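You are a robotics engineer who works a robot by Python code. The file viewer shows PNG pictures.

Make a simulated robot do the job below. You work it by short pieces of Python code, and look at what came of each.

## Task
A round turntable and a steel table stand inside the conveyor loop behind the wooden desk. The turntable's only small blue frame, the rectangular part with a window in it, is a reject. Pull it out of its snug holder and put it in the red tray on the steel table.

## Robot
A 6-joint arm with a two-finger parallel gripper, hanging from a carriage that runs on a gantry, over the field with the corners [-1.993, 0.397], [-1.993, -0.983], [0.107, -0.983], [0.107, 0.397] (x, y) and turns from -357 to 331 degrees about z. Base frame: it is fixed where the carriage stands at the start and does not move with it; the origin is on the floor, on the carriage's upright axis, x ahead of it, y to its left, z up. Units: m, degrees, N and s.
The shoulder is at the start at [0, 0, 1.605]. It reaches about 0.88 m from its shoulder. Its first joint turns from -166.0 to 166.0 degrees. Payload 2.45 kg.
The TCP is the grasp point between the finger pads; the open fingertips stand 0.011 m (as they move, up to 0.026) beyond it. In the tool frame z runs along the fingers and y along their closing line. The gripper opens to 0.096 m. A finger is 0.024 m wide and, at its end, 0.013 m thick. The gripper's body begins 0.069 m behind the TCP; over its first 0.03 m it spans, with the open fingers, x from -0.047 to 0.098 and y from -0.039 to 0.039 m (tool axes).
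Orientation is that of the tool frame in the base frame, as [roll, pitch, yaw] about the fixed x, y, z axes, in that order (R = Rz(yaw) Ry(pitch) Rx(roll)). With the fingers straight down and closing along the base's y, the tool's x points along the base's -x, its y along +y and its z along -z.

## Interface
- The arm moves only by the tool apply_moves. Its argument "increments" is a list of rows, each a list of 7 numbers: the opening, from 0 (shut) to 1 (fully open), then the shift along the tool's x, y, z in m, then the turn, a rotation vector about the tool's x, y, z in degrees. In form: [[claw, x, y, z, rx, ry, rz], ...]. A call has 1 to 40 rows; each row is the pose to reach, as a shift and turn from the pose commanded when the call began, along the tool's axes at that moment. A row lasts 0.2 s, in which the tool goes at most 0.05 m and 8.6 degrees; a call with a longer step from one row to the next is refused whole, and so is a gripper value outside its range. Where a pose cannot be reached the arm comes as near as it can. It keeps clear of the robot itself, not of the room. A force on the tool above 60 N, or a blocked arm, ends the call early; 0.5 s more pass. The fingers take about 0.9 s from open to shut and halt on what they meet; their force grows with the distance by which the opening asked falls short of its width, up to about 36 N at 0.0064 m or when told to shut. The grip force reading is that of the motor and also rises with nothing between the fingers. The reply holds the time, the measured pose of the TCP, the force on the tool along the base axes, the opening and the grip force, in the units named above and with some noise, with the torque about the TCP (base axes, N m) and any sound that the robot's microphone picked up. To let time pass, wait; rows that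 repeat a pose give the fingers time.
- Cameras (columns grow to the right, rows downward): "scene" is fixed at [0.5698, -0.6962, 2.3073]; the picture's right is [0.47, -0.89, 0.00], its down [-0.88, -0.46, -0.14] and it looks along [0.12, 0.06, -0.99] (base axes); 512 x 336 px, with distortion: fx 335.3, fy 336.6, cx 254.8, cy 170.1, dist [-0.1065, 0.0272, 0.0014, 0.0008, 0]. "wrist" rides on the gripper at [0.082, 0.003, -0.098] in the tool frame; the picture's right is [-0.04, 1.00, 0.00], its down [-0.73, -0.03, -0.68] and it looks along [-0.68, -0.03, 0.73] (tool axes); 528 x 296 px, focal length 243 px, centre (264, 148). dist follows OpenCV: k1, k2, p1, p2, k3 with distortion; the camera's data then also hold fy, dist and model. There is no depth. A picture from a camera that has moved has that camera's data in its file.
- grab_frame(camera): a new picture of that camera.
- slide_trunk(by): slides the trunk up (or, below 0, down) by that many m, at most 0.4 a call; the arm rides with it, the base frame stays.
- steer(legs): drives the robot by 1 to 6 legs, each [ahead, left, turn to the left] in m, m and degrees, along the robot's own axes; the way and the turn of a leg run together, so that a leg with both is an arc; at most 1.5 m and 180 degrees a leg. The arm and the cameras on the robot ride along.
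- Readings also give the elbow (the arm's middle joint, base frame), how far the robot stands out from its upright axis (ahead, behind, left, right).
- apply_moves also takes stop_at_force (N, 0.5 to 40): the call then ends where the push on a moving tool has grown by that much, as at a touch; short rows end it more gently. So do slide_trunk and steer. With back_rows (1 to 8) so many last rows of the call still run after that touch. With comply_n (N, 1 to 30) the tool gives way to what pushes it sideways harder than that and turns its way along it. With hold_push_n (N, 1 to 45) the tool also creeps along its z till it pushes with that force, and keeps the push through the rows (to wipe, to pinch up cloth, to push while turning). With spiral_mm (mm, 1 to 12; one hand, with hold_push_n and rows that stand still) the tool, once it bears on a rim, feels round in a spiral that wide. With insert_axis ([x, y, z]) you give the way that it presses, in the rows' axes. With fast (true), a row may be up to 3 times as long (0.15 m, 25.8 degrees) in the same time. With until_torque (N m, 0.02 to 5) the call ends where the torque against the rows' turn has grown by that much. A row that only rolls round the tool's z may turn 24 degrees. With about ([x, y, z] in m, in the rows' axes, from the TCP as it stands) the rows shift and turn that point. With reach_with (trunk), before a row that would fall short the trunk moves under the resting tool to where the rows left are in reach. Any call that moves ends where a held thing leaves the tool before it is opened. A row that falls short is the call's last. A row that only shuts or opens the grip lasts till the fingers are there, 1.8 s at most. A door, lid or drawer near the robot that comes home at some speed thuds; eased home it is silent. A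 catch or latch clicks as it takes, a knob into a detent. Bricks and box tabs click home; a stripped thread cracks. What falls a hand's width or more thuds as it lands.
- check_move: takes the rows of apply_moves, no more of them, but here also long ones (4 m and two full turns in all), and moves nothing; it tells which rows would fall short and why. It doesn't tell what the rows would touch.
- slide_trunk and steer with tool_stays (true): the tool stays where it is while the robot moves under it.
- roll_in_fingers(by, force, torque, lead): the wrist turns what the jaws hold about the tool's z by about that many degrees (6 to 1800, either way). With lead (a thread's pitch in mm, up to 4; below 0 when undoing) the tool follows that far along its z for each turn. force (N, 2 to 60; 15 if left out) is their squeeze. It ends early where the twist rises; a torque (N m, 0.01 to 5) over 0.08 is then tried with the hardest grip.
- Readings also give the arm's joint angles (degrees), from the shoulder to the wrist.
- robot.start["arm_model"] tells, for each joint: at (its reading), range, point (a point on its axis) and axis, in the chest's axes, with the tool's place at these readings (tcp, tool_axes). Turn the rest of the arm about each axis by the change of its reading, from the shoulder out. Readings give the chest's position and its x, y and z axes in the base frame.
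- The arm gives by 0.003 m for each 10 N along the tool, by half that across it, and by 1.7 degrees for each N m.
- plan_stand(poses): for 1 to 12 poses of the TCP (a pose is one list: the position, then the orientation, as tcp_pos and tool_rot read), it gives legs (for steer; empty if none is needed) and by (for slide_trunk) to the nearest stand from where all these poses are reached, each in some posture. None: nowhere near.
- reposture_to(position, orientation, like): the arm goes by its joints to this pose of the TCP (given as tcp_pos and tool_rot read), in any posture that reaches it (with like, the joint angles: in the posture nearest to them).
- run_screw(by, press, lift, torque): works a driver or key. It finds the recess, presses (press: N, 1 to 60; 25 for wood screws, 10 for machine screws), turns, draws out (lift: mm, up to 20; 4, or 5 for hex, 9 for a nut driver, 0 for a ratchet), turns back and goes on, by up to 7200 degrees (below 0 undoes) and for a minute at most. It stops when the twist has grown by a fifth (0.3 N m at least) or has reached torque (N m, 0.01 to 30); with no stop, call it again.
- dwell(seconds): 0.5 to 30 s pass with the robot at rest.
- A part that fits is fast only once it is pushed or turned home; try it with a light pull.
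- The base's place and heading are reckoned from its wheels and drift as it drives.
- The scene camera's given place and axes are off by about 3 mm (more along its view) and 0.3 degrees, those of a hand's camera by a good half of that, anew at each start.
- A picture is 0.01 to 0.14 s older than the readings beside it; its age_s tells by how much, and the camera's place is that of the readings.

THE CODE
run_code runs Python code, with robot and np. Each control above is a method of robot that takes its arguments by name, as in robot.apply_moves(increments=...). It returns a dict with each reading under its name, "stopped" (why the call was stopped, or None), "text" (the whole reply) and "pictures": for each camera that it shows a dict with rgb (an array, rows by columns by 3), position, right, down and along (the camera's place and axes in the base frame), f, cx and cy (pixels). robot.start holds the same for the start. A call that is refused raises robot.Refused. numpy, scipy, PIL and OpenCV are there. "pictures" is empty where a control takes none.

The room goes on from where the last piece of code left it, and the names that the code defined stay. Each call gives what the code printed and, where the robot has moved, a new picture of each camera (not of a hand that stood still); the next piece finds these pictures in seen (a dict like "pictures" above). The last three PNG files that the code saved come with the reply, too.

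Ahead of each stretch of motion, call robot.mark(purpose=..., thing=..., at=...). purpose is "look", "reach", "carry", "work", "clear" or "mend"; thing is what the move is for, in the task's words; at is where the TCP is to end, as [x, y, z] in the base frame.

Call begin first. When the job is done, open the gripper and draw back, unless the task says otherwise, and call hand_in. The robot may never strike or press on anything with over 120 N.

Request:
begin()

```text
The code runs in /workdir/runs/start0.
time: 0.0
tcp_pos: [0.4759, -0.2296, 1.2134]
tool_rot: [-179.9, 0.0, -179.9]
wrist_force: [0.7, 0.2, 0.3]
wrist_torque: [-0.02, 0.0, -0.02]
grip_width: 0.0959
gripper_force: 0.1
joint angles: [25.7, 36.0, 0.0, 78.9, 0.0, -114.9, -25.7]
elbow: [0.2106, -0.1051, 1.3381]
trunk travel left (down, up): [-0.558, 0.044]
robot x, y, heading: [-0.003, 0.0043, -0.2]
stands out: [0.527, 0.096, 0.104, 0.299]
chest position: [-0.0005, -0.0002, 1.6053]
chest axes: [[1.0, 0.0, 0.0], [0.0, 1.0, 0.0], [0.0, 0.0, 1.0]]
at 0 s; pictures: scene, wrist
```

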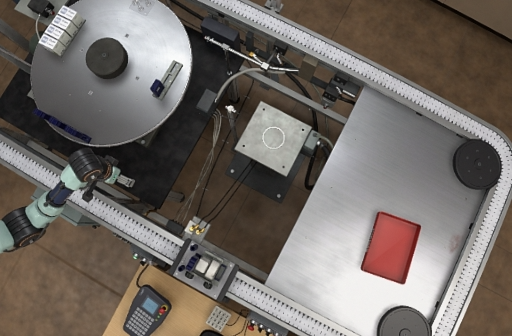

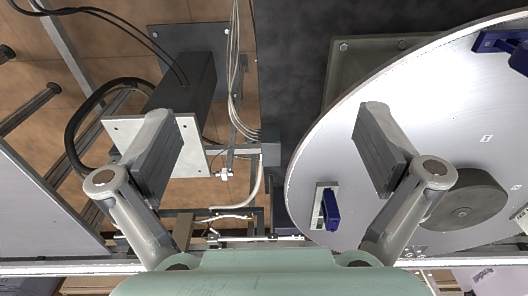

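```python
from PIL import Image
import cv2
s=robot.start
print({k:v for k,v in s.items() if k not in('pictures','text')})
for c,p in s['pictures'].items():
    print(c,{k:v for k,v in p.items() if k!='rgb'})
def crop(p,box,sc,name):
    im=Image.fromarray(p['rgb'].astype(np.uint8)).crop(box)
    im=im.resize((im.width*sc,im.height*sc),Image.BICUBIC); im.save(name)
S0=s['pictures']['scene'];W0=s['pictures']['wrist']
crop(S0,(0,0,512,336),3,'a.png')
crop(S0,(130,45,210,115),12,'b.png')
crop(W0,(0,0,528,296),3,'c.png')
```

```text
{'stopped': None, 'time': 0.0, 'tcp_pos': [0.4759, -0.2296, 1.2134], 'tool_rot': [-179.9, 0.0, -179.9], 'wrist_force': [0.7, 0.2, 0.3], 'wrist_torque': [-0.02, 0.0, -0.02], 'grip_width': 0.0959, 'gripper_force': 0.1, 'joint angles': [25.7, 36.0, 0.0, 78.9, 0.0, -114.9, -25.7], 'elbow': [0.2106, -0.1051, 1.3381], 'trunk travel left (down, up)': [-0.558, 0.044], 'robot x, y, heading': [-0.003, 0.0043, -0.2], 'stands out': [0.527, 0.096, 0.104, 0.299], 'chest position': [-0.0005, -0.0002, 1.6053], 'chest axes': [[1.0, 0.0, 0.0], [0.0, 1.0, 0.0], [0.0, 0.0, 1.0]], 'arm_model': {'at': [25.74, 36.0, 0.0, 78.93, -0.01, -114.92, -25.74], 'range': [[-164.0, 164.0], [-66.0, 124.0], [0.0, 0.0], [2.0, 147.0], [-164.0, 164.0], [-115.0, 55.0], [-172.0, 172.0]], 'point': [[0.0, 0.0, 0.1009], [0.0, 0.0, 0.0], [0.0562, -0.0271, -0.0859], [0.214, -0.1032, -0.265], [0.3073, -0.1481, -0.257], [0.4762, -0.2296, -0.1699], [0.4762, -0.2296, -0.2399]], 'axis': [[0.0, 0.0, -1.0], [-0.4343, -0.9008, 0.0], [0.0, 0.0, 0.0], [-0.4343, -0.9008, 0.0], [0.8169, -0.3938, 0.4215], [-0.4343, -0.9008, 0.0001], [0.0, -0.0001, -1.0]], 'slides': [False, False, False, False, False, False, False], 'tcp': [0.4762, -0.2296, -0.3915], 'tool_axes': [[-1.0, 0.0, 0.0], [0.0, 1.0, -0.0001], [0.0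, -0.0001, -1.0]]}}
scene {'position': array([ 0.5698, -0.6962,  2.3073]), 'right': array([ 0.465 , -0.8853,  0.    ]), 'down': array([-0.877 , -0.4606, -0.1366]), 'along': array([ 0.1209,  0.0635, -0.9906]), 'f': 335.3, 'cx': 254.8, 'cy': 170.1, 'fy': 336.6, 'dist': array([-0.1065,  0.0272,  0.0014,  0.0008,  0.    ]), 'model': 'radial', 'age_s': 0.108}
wrist {'position': array([ 0.3963, -0.2256,  1.3125]), 'right': array([ 4.090e-02,  9.992e-01, -1.000e-04]), 'down': array([ 0.7341, -0.03  ,  0.6784]), 'along': array([ 0.6778, -0.0277, -0.7348]), 'f': 243.4, 'cx': 264.0, 'cy': 148.0, 'age_s': 0.109}
at 0 s; pictures: a.png, b.png, c.png
```

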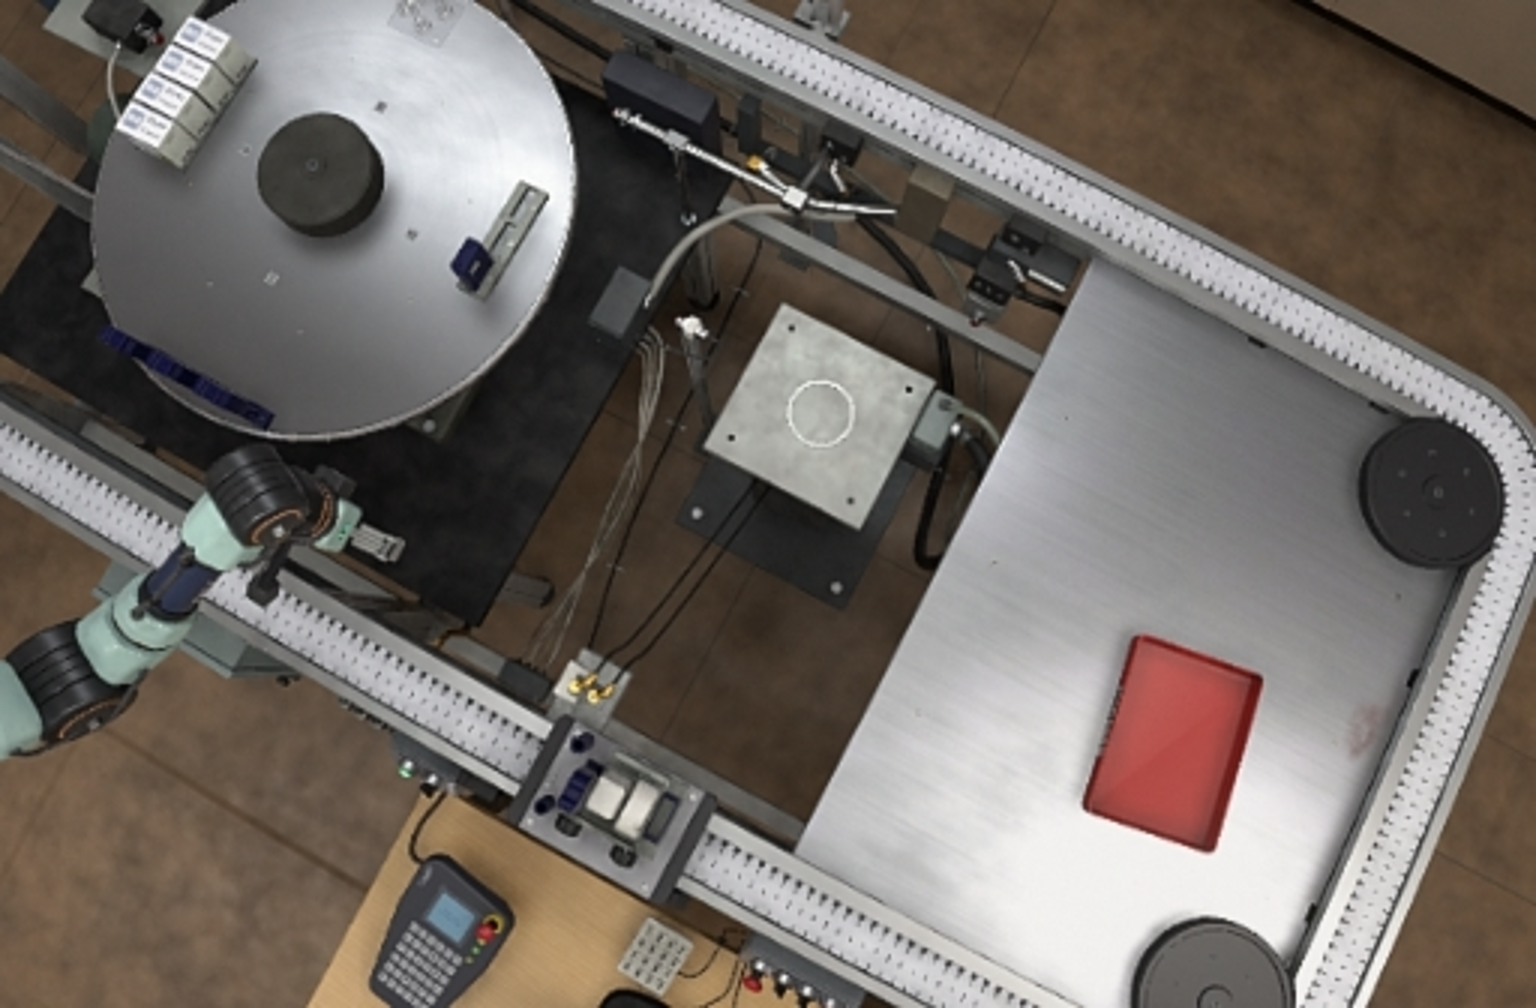

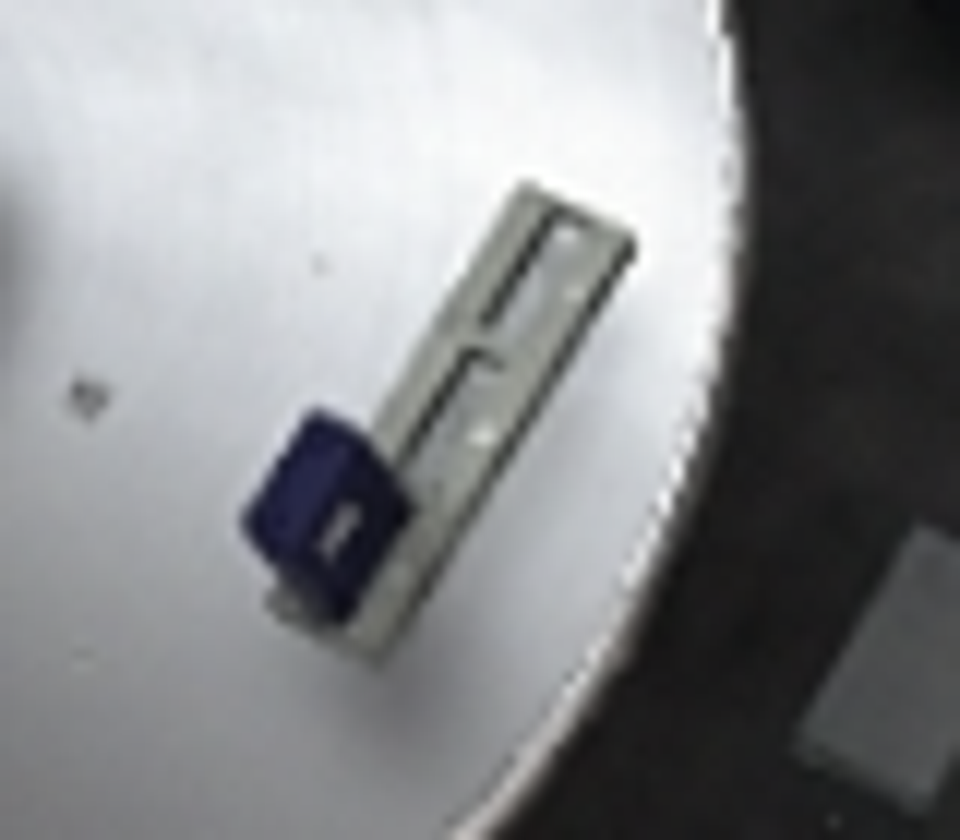

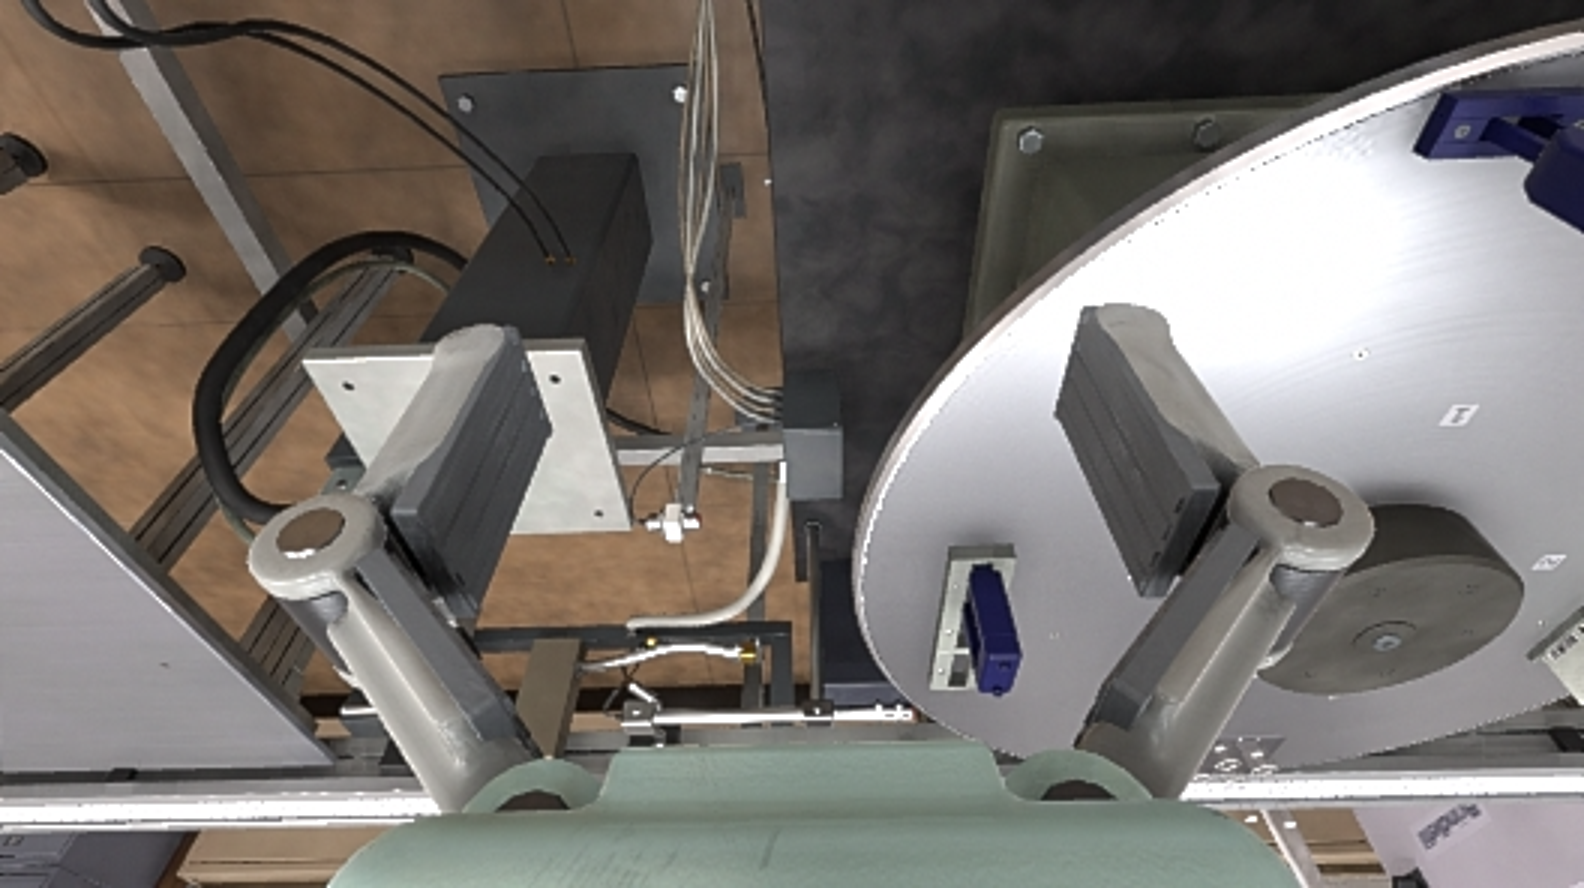

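```python
def avg(cam,n=8):
    ps=[robot.grab_frame(camera=cam) for _ in range(n)]
    p=dict(ps[0]['pictures'][cam]); p['rgb']=np.mean([q['pictures'][cam]['rgb'].astype(float) for q in ps],0)
    return p
def crop(p,box,sc,name,g=1.0):
    a=(255*(np.clip(p['rgb'],0,255)/255.)**g).astype(np.uint8)
    im=Image.fromarray(a).crop(box)
    im=im.resize((im.width*sc,im.height*sc),Image.BICUBIC); im.save(name)
S0=avg('scene');W0=avg('wrist')
crop(S0,(20,95,110,155),12,'a.png',0.55)
crop(W0,(295,170,365,245),12,'b.png',0.6)
crop(W0,(448,10,528,100),10,'c.png',0.6)
```

```text
at 0 s; pictures: a.png, b.png, c.png
```

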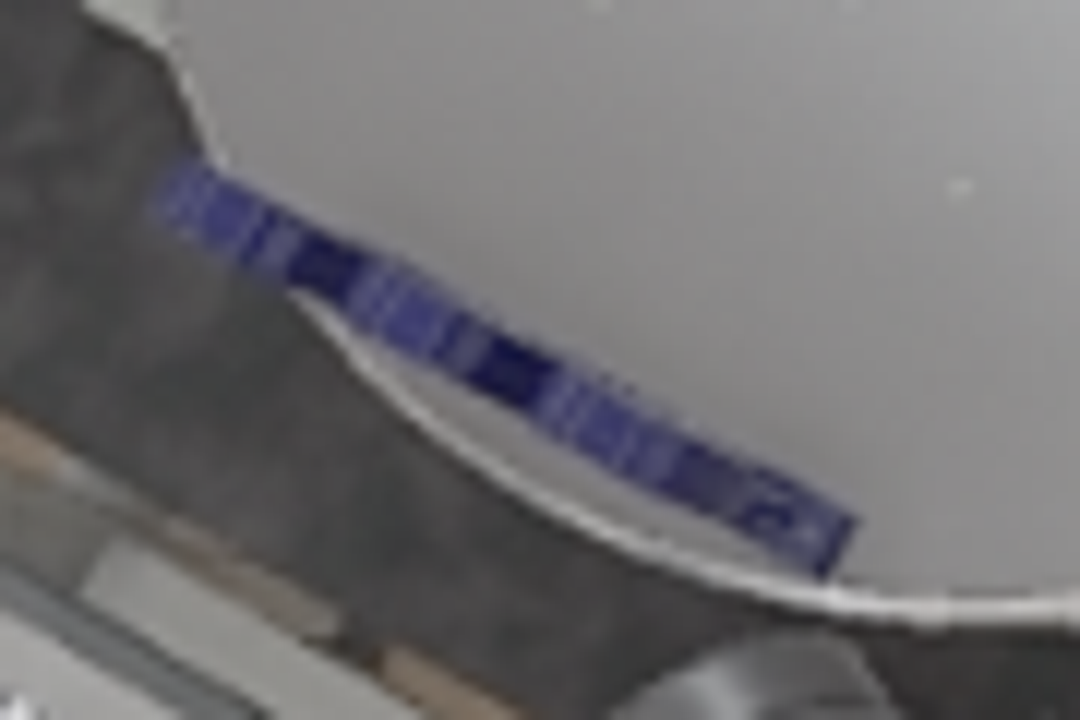

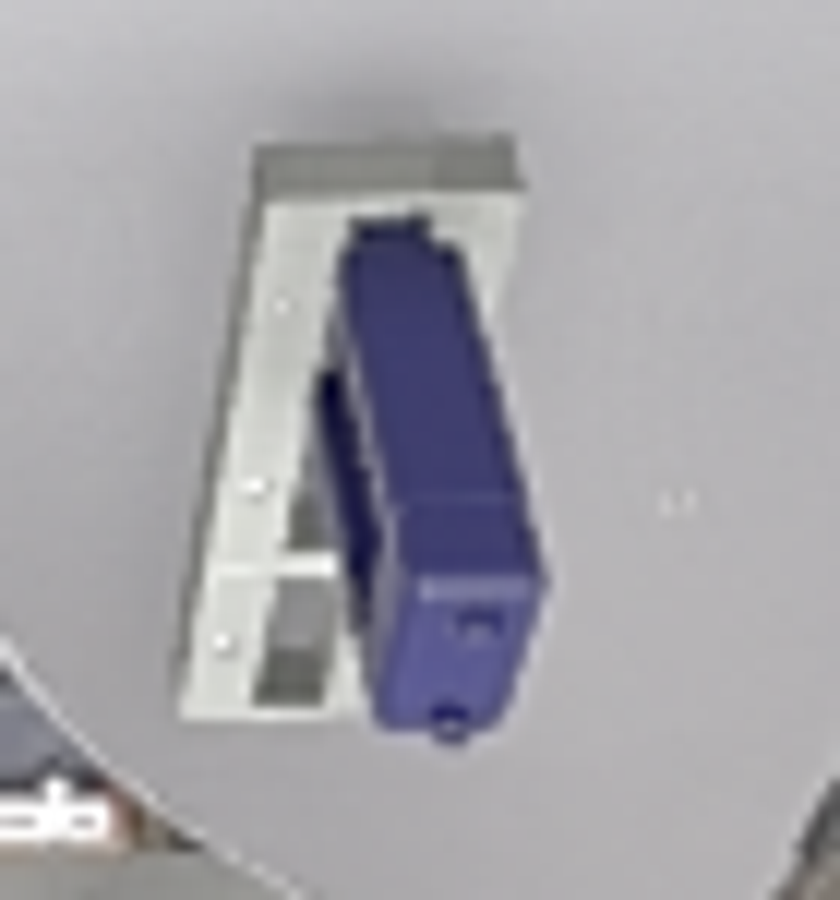

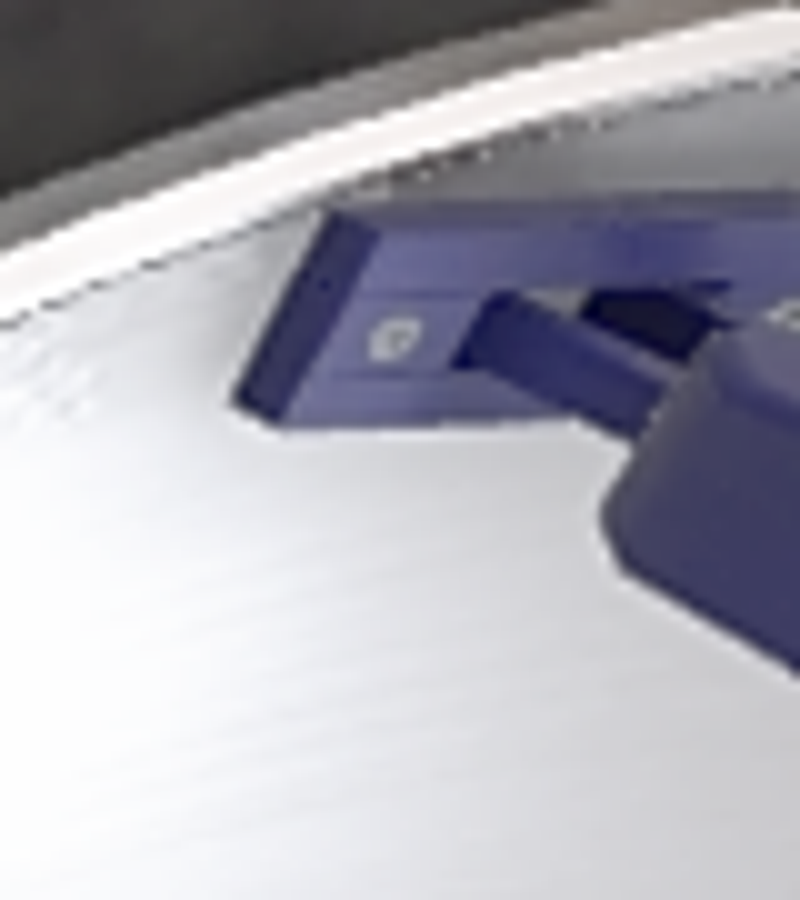

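```python
def ray(p,u,v):
    if 'dist' in p:
        K=np.array([[p['f'],0,p['cx']],[0,p['fy'],p['cy']],[0,0,1]])
        x,y=cv2.undistortPoints(np.array([[[u,v]]],float),K,np.array(p['dist'])).ravel()
    else:
        x,y=(u-p['cx'])/p['f'],(v-p['cy'])/p['f']
    d=np.array(p['along'])+x*np.array(p['right'])+y*np.array(p['down'])
    return np.array(p['position']),d/np.linalg.norm(d)
def proj(p,X):
    d=np.array(X)-p['position']; c=np.array([d@p['right'],d@p['down'],d@p['along']])
    if 'dist' in p:
        K=np.array([[p['f'],0,p['cx']],[0,p['fy'],p['cy']],[0,0,1]])
        return cv2.projectPoints(c[None],np.zeros(3),np.zeros(3),K,np.array(p['dist']))[0].ravel()
    return np.array([p['cx']+p['f']*c[0]/c[2],p['cy']+p['f']*c[1]/c[2]])
def tri(*rs):
    A=np.zeros((3,3));b=np.zeros(3)
    for o,d in rs:
        M=np.eye(3)-np.outer(d,d);A+=M;b+=M@o
    X=np.linalg.solve(A,b)
    return X.round(4),[round(float(np.linalg.norm(np.cross(X-o,d))),4) for o,d in rs]
def atz(r,z):
    o,d=r; return (o+d*(z-o[2])/d[2]).round(4)
def cr(p,org,sc,x,y): return ray(p,org[0]+x/sc-.5,org[1]+y/sc-.5)
sr=lambda x,y:cr(S0,(130,45),12,x,y); wr=lambda x,y:cr(W0,(295,170),12,x,y)
print('holder',tri(sr(632,238),wr(180,720)),tri(sr(372,650),wr(262,200)),tri(sr(265,603),wr(527,190)))
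print('top',tri(sr(240,522),wr(545,580)),tri(sr(290,548),wr(415,582)),tri(sr(360,430),wr(378,732)),tri(sr(315,405),wr(500,730)))
print('hub',tri(cr(S0,(0,0),3,312,165),cr(W0,(0,0),3,1385,642)))
print('label',tri(cr(S0,(0,0),3,271,279),cr(W0,(0,0),3,1459,415)))
print('plate',tri(cr(S0,(0,0),3,791,328),cr(W0,(0,0),3,599,513)),tri(cr(S0,(0,0),3,731,437),cr(W0,(0,0),3,555,379)),tri(cr(S0,(0,0),3,850,500),cr(W0,(0,0),3,348,386)))
print('table corner',tri(cr(S0,(0,0),3,1092,262),cr(W0,(0,0),3,335,765)))
crop(S0,(130,45,210,115),12,'b.png',0.6)
crop(S0,(345,200,435,295),10,'a.png',0.8)
```

```text
holder (array([ 0.9852, -0.1317,  0.9913]), [0.0004, 0.0004]) (array([ 0.8125, -0.1286,  0.9875]), [0.0026, 0.0026]) (array([ 0.8106, -0.084 ,  0.9873]), [0.0007, 0.0007])
top (array([ 0.8176, -0.096 ,  1.0603]), [0.0009, 0.0009]) (array([ 0.8173, -0.1164,  1.0606]), [0.0014, 0.0014]) (array([ 0.863 , -0.1165,  1.0616]), [0.0013, 0.0013]) (array([ 0.8641, -0.0966,  1.0606]), [0.0001, 0.0001])
hub (array([0.8633, 0.1737, 1.0289]), [0.0014, 0.0014])
label (array([0.7012, 0.1711, 0.9723]), [0.002, 0.002])
plate (array([ 1.0528, -0.4897,  0.7128]), [0.0009, 0.0009]) (array([ 0.8448, -0.4884,  0.7156]), [0.0008, 0.0008]) (array([ 0.8434, -0.7044,  0.7167]), [0.0001, 0.0001])
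table corner (array([ 1.3036, -0.8566,  0.9008]), [0.0069, 0.0069])
at 0 s; pictures: b.png, a.png
```

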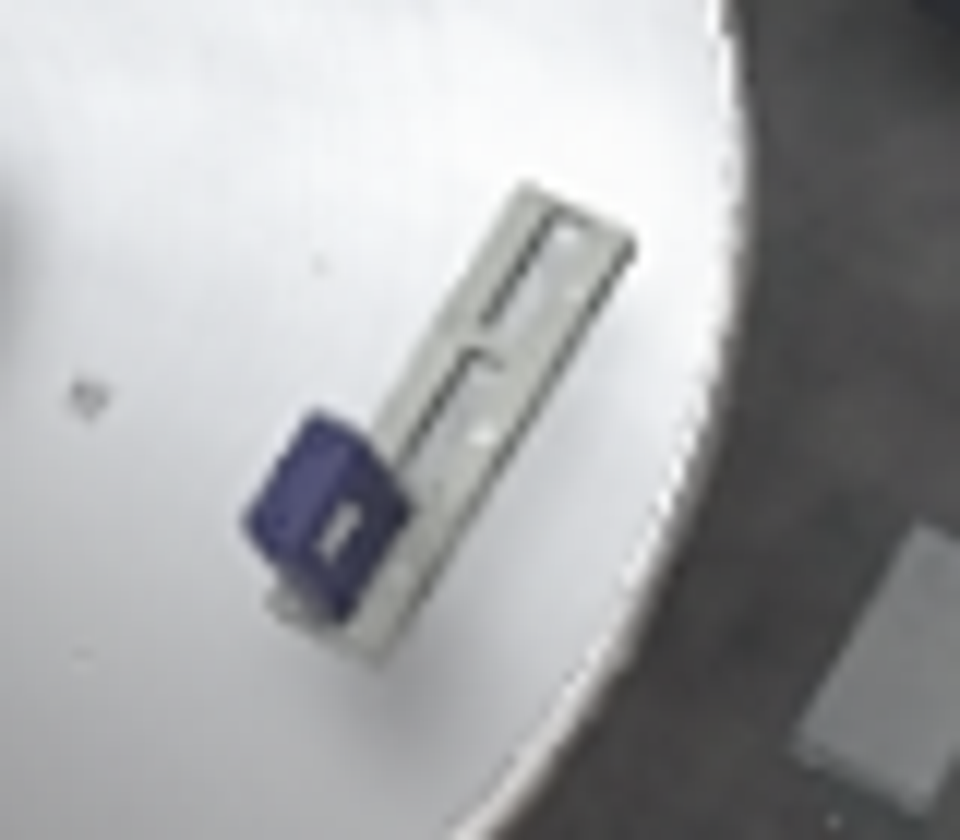

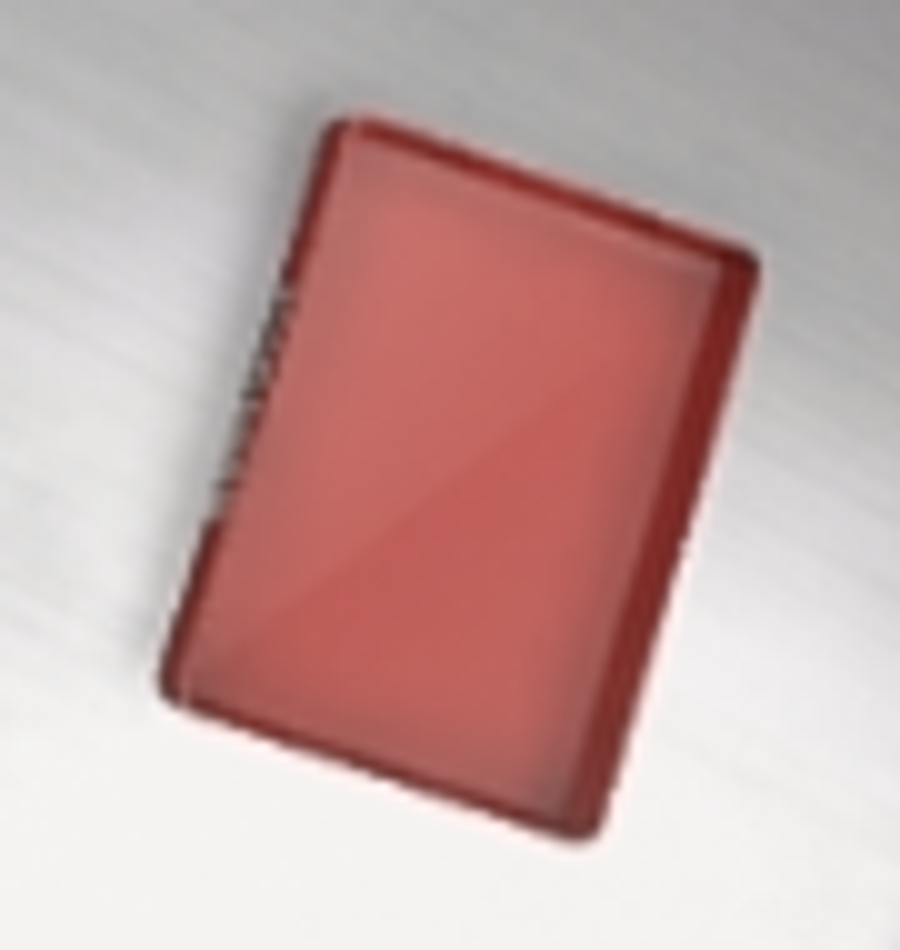

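```python
from scipy.spatial.transform import Rotation as Ro, Slerp
a=cr(S0,(0,0),3,1092,262);b=cr(S0,(0,0),3,795,852)
n=np.cross(a[1],b[1])
for px in [(0,440),(160,598),(325,762)]:
    o,d=cr(W0,(0,0),3,*px); print('table edge',o+d*((a[0]-o)@n)/(d@n))
for z in (0.88,0.92):
    print(z,[atz(cr(S0,(345,200),10,*q),z) for q in [(330,108),(765,250),(597,848),(153,697)]])
def Rl(lean,yaw=0):
    t=np.radians(lean)
    R=np.array([[-np.cos(t),0,np.sin(t)],[0,1,0],[-np.sin(t),0,-np.cos(t)]])
    return Ro.from_euler('z',yaw,degrees=True).as_matrix()@R
eul=lambda R:list(Ro.from_matrix(R).as_euler('xyz',degrees=True))
for lean in (0,20,25,30,35,40,45):
    try:
        r=robot.plan_stand(poses=[[0.8405,-0.106,1.047]+eul(Rl(lean)),[0.8405,-0.106,1.15]+eul(Rl(lean))]); print(lean,r['text'])
    except robot.Refused as e: print(lean,e)
crop(S0,(160,200,260,310),9,'a.png',0.8)
crop(W0,(0,120,140,280),6,'b.png',0.8)
```

```text
table edge [ 0.75440438 -0.86061001  0.8905257 ]
table edge [ 0.95749041 -0.86099996  0.89421106]
table edge [ 1.30083105 -0.86154283  0.90144906]
0.88 [array([ 0.8354, -1.151 ,  0.88  ]), array([ 0.869 , -1.3493,  0.88  ]), array([ 0.6083, -1.3893,  0.88  ]), array([ 0.5787, -1.1897,  0.88  ])]
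0.92 [array([ 0.828 , -1.1382,  0.92  ]), array([ 0.8606, -1.331 ,  0.92  ]), array([ 0.6072, -1.3699,  0.92  ]), array([ 0.5784, -1.1759,  0.92  ])]
0 legs: None
by: None
20 legs: None
by: None
25 legs: None
by: None
30 legs: [[0.1072, -0.075, 0.0]]
by: -0.3
35 legs: [[0.1072, -0.075, 0.0]]
by: -0.3
40 legs: [[0.1072, -0.075, 0.0]]
by: -0.3
45 legs: [[0.1072, -0.075, 0.0]]
by: -0.3
at 0 s; pictures: scene, wrist, a.png, b.png
```

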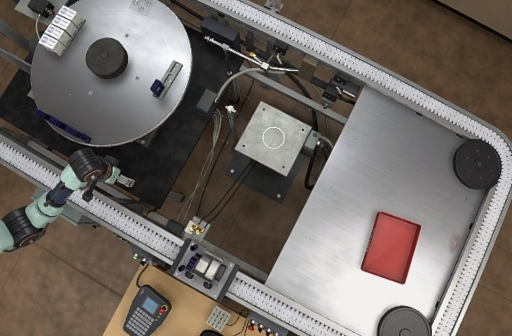

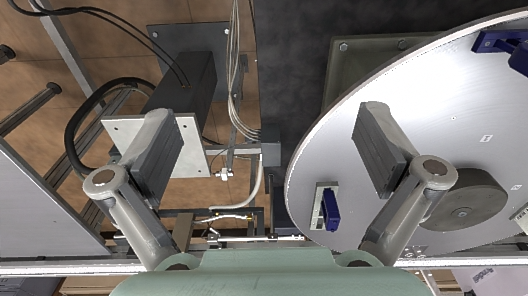

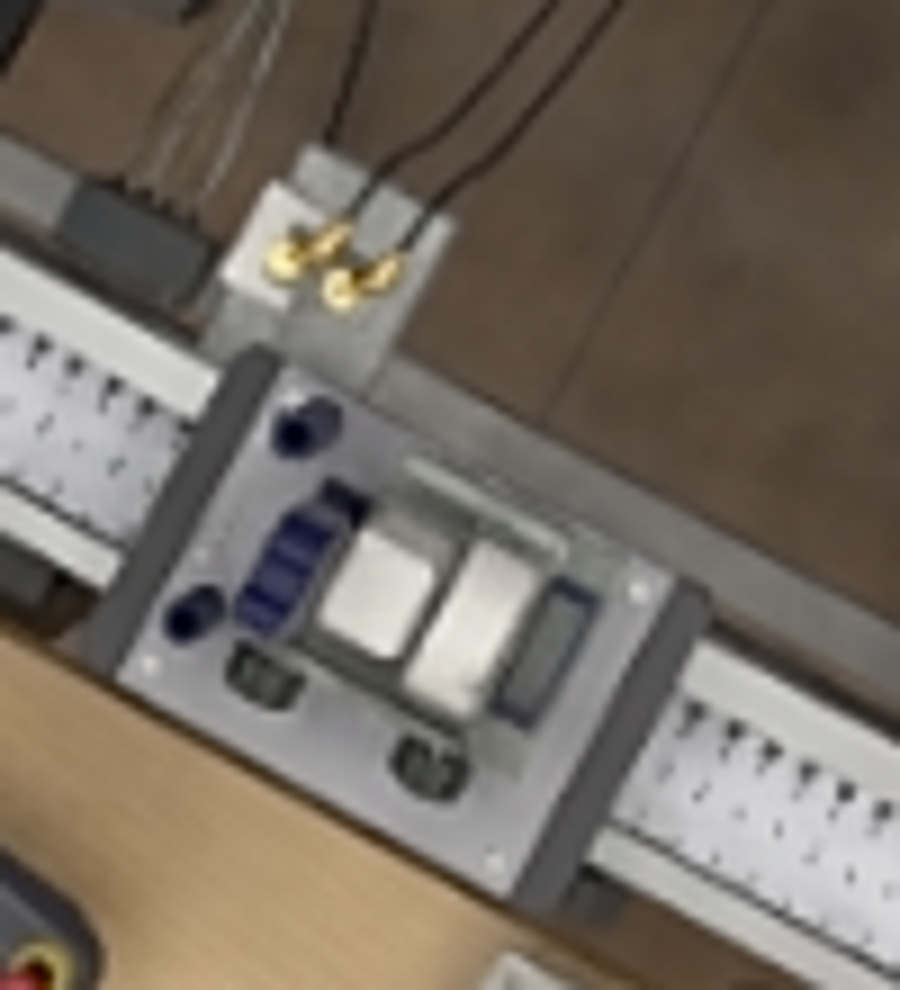

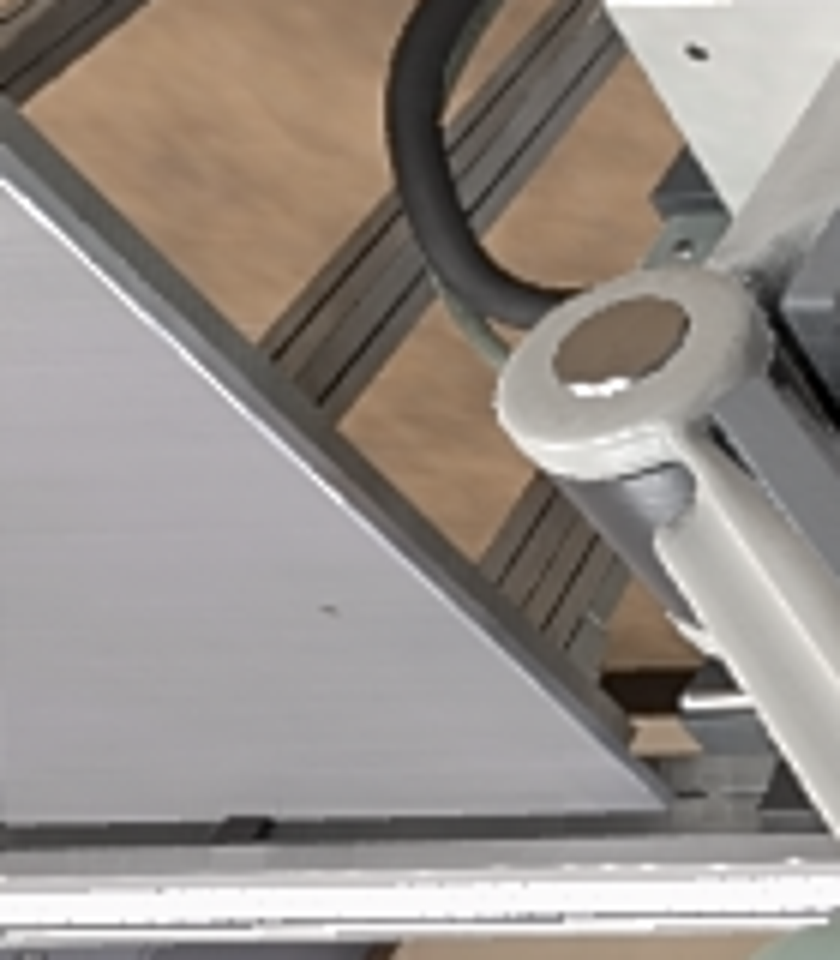

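```python
def pose(r): return np.array(r['tcp_pos']),Ro.from_euler('xyz',r['tool_rot'],degrees=True).as_matrix()
def rows_to(p0,R0,p1,R1,g,n=None,step=0.035,ang=6,g0=None):
    d=R0.T@(np.array(p1)-p0); rv=Ro.from_matrix(R0.T@R1).as_rotvec(degrees=True)
    if n is None: n=int(max(3,np.ceil(1.3*np.linalg.norm(d)/step),np.ceil(1.3*np.linalg.norm(rv)/ang)))
    out=[]
    for i in range(1,n+1):
        t=i/n; s=0.5*t+0.5*(3*t*t-2*t**3)
        out.append([float(g if g0 is None else g0+(g-g0)*t)]+[float(x) for x in d*s]+[float(x) for x in rv*s])
    return out
G=np.array([0.8405,-0.106,1.047]); RG=Rl(35)
PRE=G-0.14*RG[:,2]
robot.mark(purpose='reach',thing='small blue frame',at=[float(x) for x in G])
r=robot.steer(legs=[[0.107,0,0]]); print(r['text'])
W1=avg('wrist',4)
rows=rows_to(*pose(r),PRE,RG,0.7,g0=1.0)
print(robot.check_move(increments=rows)['text'])
```

```text
time: 1.4
tcp_pos: [0.5818, -0.2299, 1.2127]
tool_rot: [-179.9, 0.0, -179.9]
wrist_force: [-0.8, 0.4, -0.1]
wrist_torque: [-0.03, 0.02, 0.03]
grip_width: 0.0959
gripper_force: 0.1
joint angles: [25.7, 36.0, 0.0, 78.9, 0.0, -114.9, -25.7]
elbow: [0.3191, -0.1046, 1.3407]
trunk travel left (down, up): [-0.558, 0.044]
robot x, y, heading: [0.1012, 0.0005, 0.0]
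stands out: [0.527, 0.096, 0.104, 0.299]
chest position: [0.1051, -0.0006, 1.604]
chest axes: [[1.0, 0.0, -0.0001], [0.0, 1.0, 0.0], [0.0001, 0.0, 1.0]]
every row is in reach
at 1 s; pictures: scene, wrist
```

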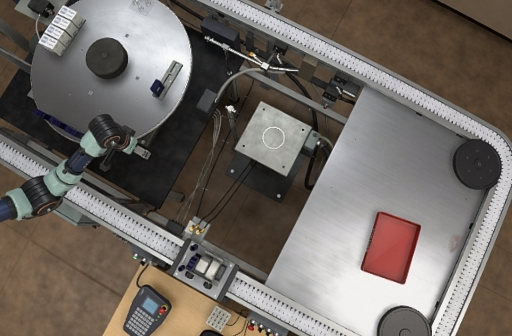

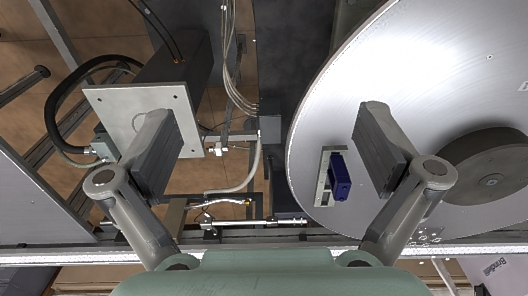

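```python
from PIL import ImageDraw
def over(p,box,sc,name,pts,g=0.6):
    crop(p,box,sc,name,g); im=Image.open(name); d=ImageDraw.Draw(im)
    for X in pts:
        u,v=proj(p,X); x=(u+.5-box[0])*sc;y=(v+.5-box[1])*sc
        d.ellipse((x-3,y-3,x+3,y+3),fill=(255,0,0))
    im.save(name)
top=[(0.8175,-0.096,1.061),(0.8175,-0.1164,1.061),(0.8635,-0.1164,1.061),(0.8635,-0.096,1.061)]
hol=[(0.9852,-0.1317,0.99),(0.8115,-0.13,0.988),(0.8115,-0.084,0.988)]
over(W1,(300,135,375,215),12,'a.png',top+hol,0.5)
```

```text
at 1 s; pictures: a.png
```

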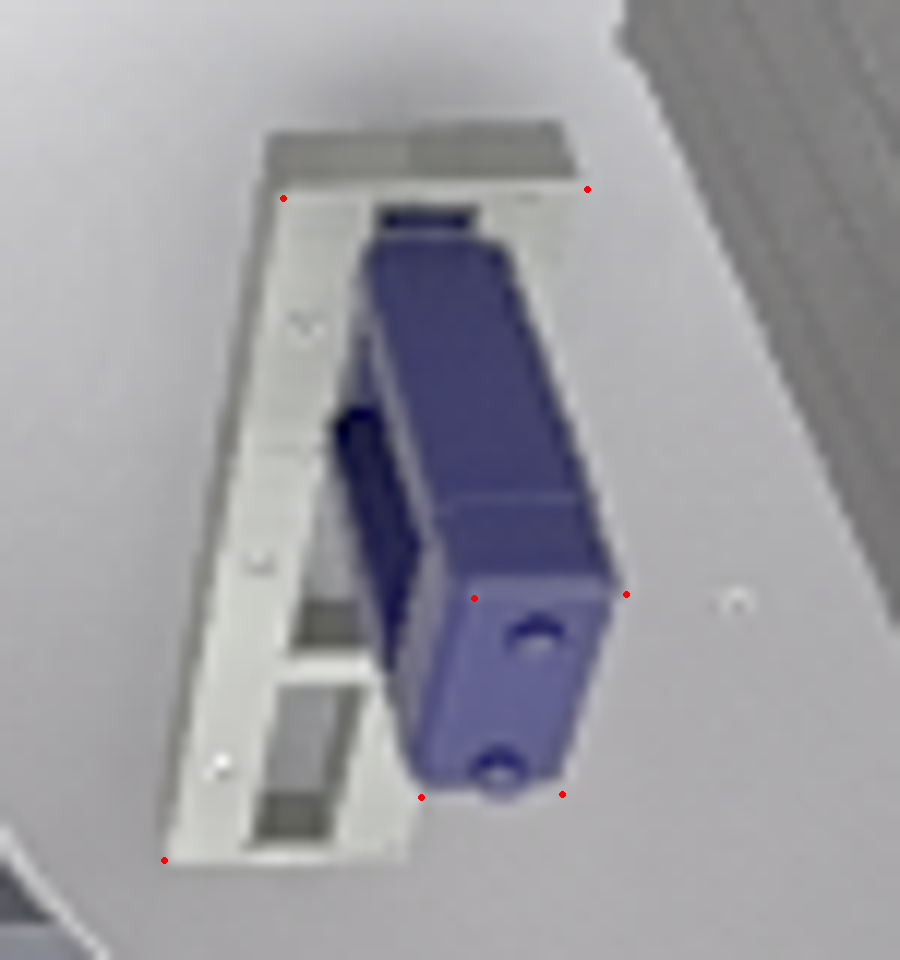

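```python
G=np.array([0.839,-0.1065,1.050]); PRE=G-0.14*RG[:,2]
r=robot.apply_moves(increments=rows_to(*pose(r),PRE,RG,0.7,g0=1.0)); print(r['text'])
if not r['stopped']:
    r=robot.slide_trunk(by=-0.23,tool_stays=True); print(r['text'])
W2=avg('wrist',4);S2=avg('scene',4)
over(W2,(164,0,364,150),6,'a.png',top+hol,0.6)
over(S2,(90,45,210,145),9,'b.png',top+hol,0.7)
```

```text
time: 3.6
tcp_pos: [0.7592, -0.1064, 1.1642]
tool_rot: [179.9, 34.7, 179.8]
wrist_force: [-0.3, -0.2, -0.5]
wrist_torque: [-0.01, 0.01, -0.04]
grip_width: 0.0667
gripper_force: 0.0
joint angles: [11.4, 34.7, 0.0, 64.5, 7.1, -65.2, -12.2]
elbow: [0.3307, -0.0466, 1.3308]
joints allow a turn about the tool's z of: [180.0, -160.0]
trunk travel left (down, up): [-0.558, 0.044]
robot x, y, heading: [0.1016, 0.0005, 0.0]
stands out: [0.675, 0.094, 0.104, 0.161]
chest position: [0.1056, -0.0006, 1.604]
chest axes: [[1.0, 0.0, 0.0], [0.0, 1.0, 0.0], [0.0, 0.0, 1.0]]
time: 7.5
tcp_pos: [0.7604, -0.1074, 1.1665]
tool_rot: [179.9, 34.9, 179.8]
wrist_force: [1.3, -0.4, -0.1]
wrist_torque: [0.01, -0.01, 0.01]
grip_width: 0.0667
gripper_force: 0.0
joint angles: [11.4, 48.4, 0.0, 84.4, 6.6, -98.3, -8.3]
elbow: [0.3878, -0.0552, 1.1702]
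trunk travel left (down, up): [-0.328, 0.274]
robot x, y, heading: [0.1017, 0.0005, 0.0]
stands out: [0.675, 0.094, 0.104, 0.161]
chest position: [0.1065, 0.0006, 1.3751]
chest axes: [[1.0, 0.0, 0.0001], [0.0, 1.0, 0.0], [-0.0001, 0.0, 1.0]]
at 7 s; pictures: scene, wrist, a.png, b.png
```

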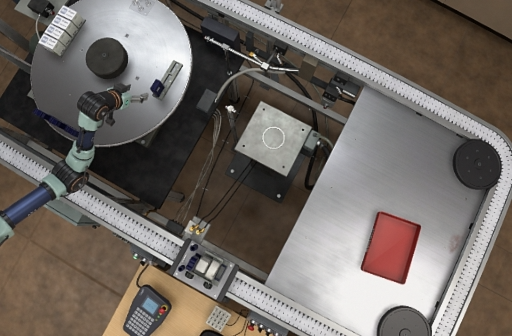

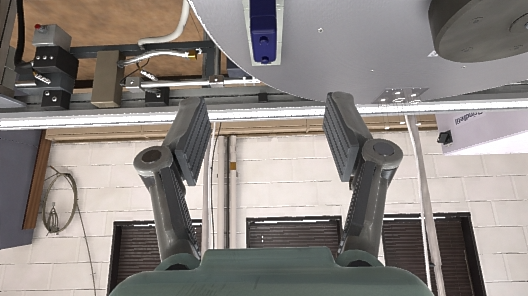

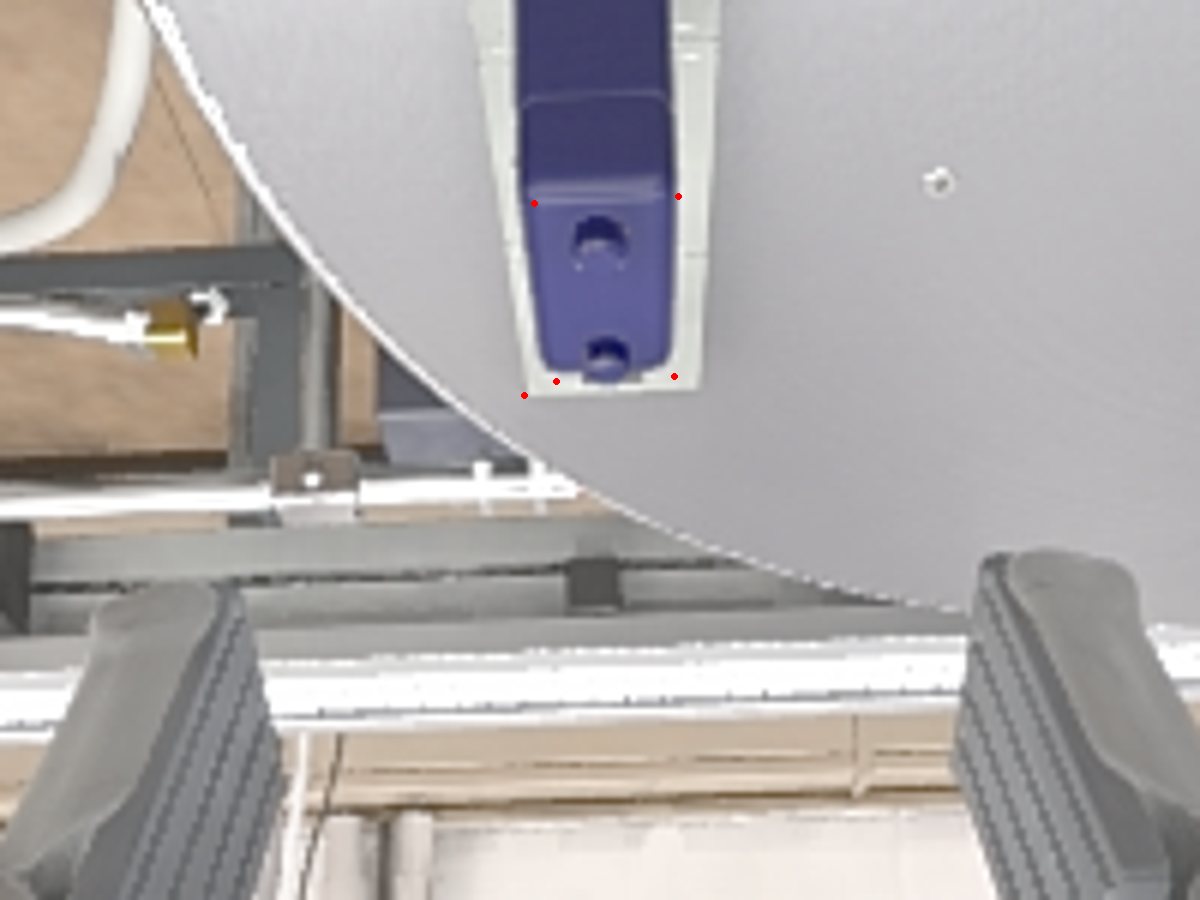

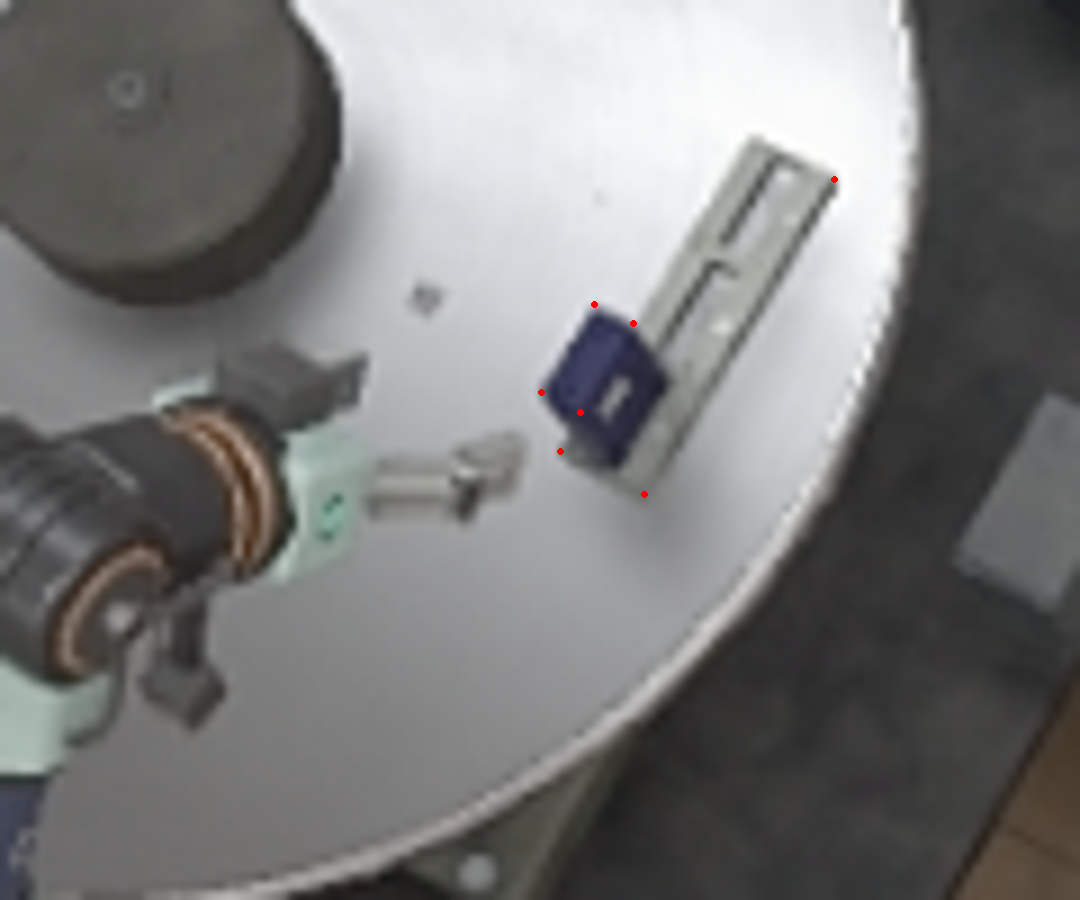

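```python
w1=lambda x,y:cr(W1,(300,135),12,x,y); w2=lambda x,y:cr(W2,(164,0),6,x,y)
print('pin1',tri(wr(480,645),w1(541,657),w2(601,256)))
print('pin2',tri(wr(452,735),w1(503,782),w2(607,369)))
print('seam',tri(wr(463,497),w1(512,497),w2(595,95)))
print('topedge',tri(wr(478,585),w1(538,583),w2(600,190)))
print('holder far',tri(wr(180,720),w1(167,866),w2(527,396)), tri(w1(408,862),w2(701,389)))
print('dot',tri(wr(680,503),w1(735,600),w2(939,183)))
for q in [(521,110),(672,105),(542,355),(672,350),(517,5),(668,5)]: print(q,atz(w2(*q),1.06))
rows=rows_to(*pose(r),G,RG,0.5,g0=0.7)
print(robot.check_move(increments=rows)['text'])
```

```text
pin1 (array([ 0.8233, -0.1076,  1.0668]), [0.001, 0.0002, 0.0009])
pin2 (array([ 0.8528, -0.1076,  1.0664]), [0.0009, 0.0002, 0.0007])
seam (array([ 0.8159, -0.1075,  1.0451]), [0.0005, 0.0006, 0.0001])
topedge (array([ 0.817 , -0.1075,  1.0599]), [0.0009, 0.0008, 0.0004])
holder far (array([ 0.986 , -0.1312,  0.9905]), [0.0005, 0.0002, 0.0006]) (array([ 0.9877, -0.0848,  0.9894]), [0.0005, 0.0005])
dot (array([ 0.9236, -0.0335,  0.9792]), [0.0004, 0.0004, 0.0002])
(521, 110) [ 0.8006 -0.1168  1.06  ]
(672, 105) [ 0.801 -0.097  1.06 ]
(542, 355) [ 0.8569 -0.1184  1.06  ]
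(672, 350) [ 0.857  -0.0964  1.06  ]
(517, 5) [ 0.7836 -0.1158  1.06  ]
(668, 5) [ 0.7847 -0.0977  1.06  ]
every row is in reach
at 7 s; pictures: scene, wrist
```

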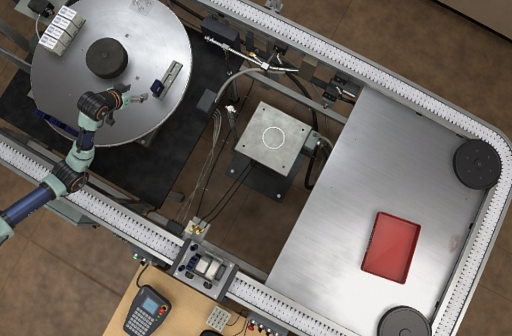

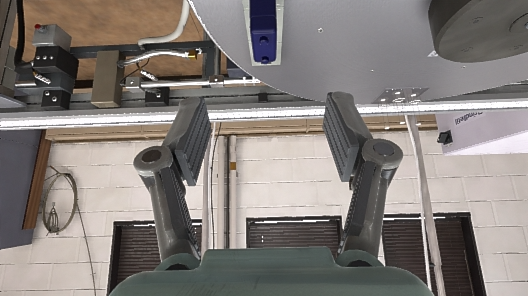

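```python
G=np.array([0.838,-0.1075,1.050])
robot.mark(purpose='reach',thing='small blue frame',at=[float(x) for x in G])
r=robot.apply_moves(increments=rows_to(*pose(r),G,RG,0.45,n=8,g0=0.7)); print(r['text'])
W3=avg('wrist',4)
over(W3,(164,0,364,200),5,'a.png',[(0.8233,-0.1076,1.0668),(0.8528,-0.1076,1.0664),r['tcp_pos']],0.6)
```

```text
time: 9.4
tcp_pos: [0.8366, -0.1071, 1.0479]
tool_rot: [179.9, 35.1, 180.0]
wrist_force: [0.0, 0.4, 0.0]
wrist_torque: [0.01, 0.0, -0.03]
grip_width: 0.0427
gripper_force: 0.1
joint angles: [10.0, 54.4, 0.0, 48.1, 6.2, -68.0, -10.6]
elbow: [0.4098, -0.0549, 1.1992]
joints allow a turn about the tool's z of: [180.0, -160.0]
trunk travel left (down, up): [-0.328, 0.274]
robot x, y, heading: [0.1017, 0.0005, 0.0]
stands out: [0.756, 0.094, 0.104, 0.15]
chest position: [0.1064, 0.0006, 1.3751]
chest axes: [[1.0, 0.0, 0.0], [0.0, 1.0, 0.0], [0.0, 0.0, 1.0]]
at 9 s; pictures: scene, wrist, a.png
```

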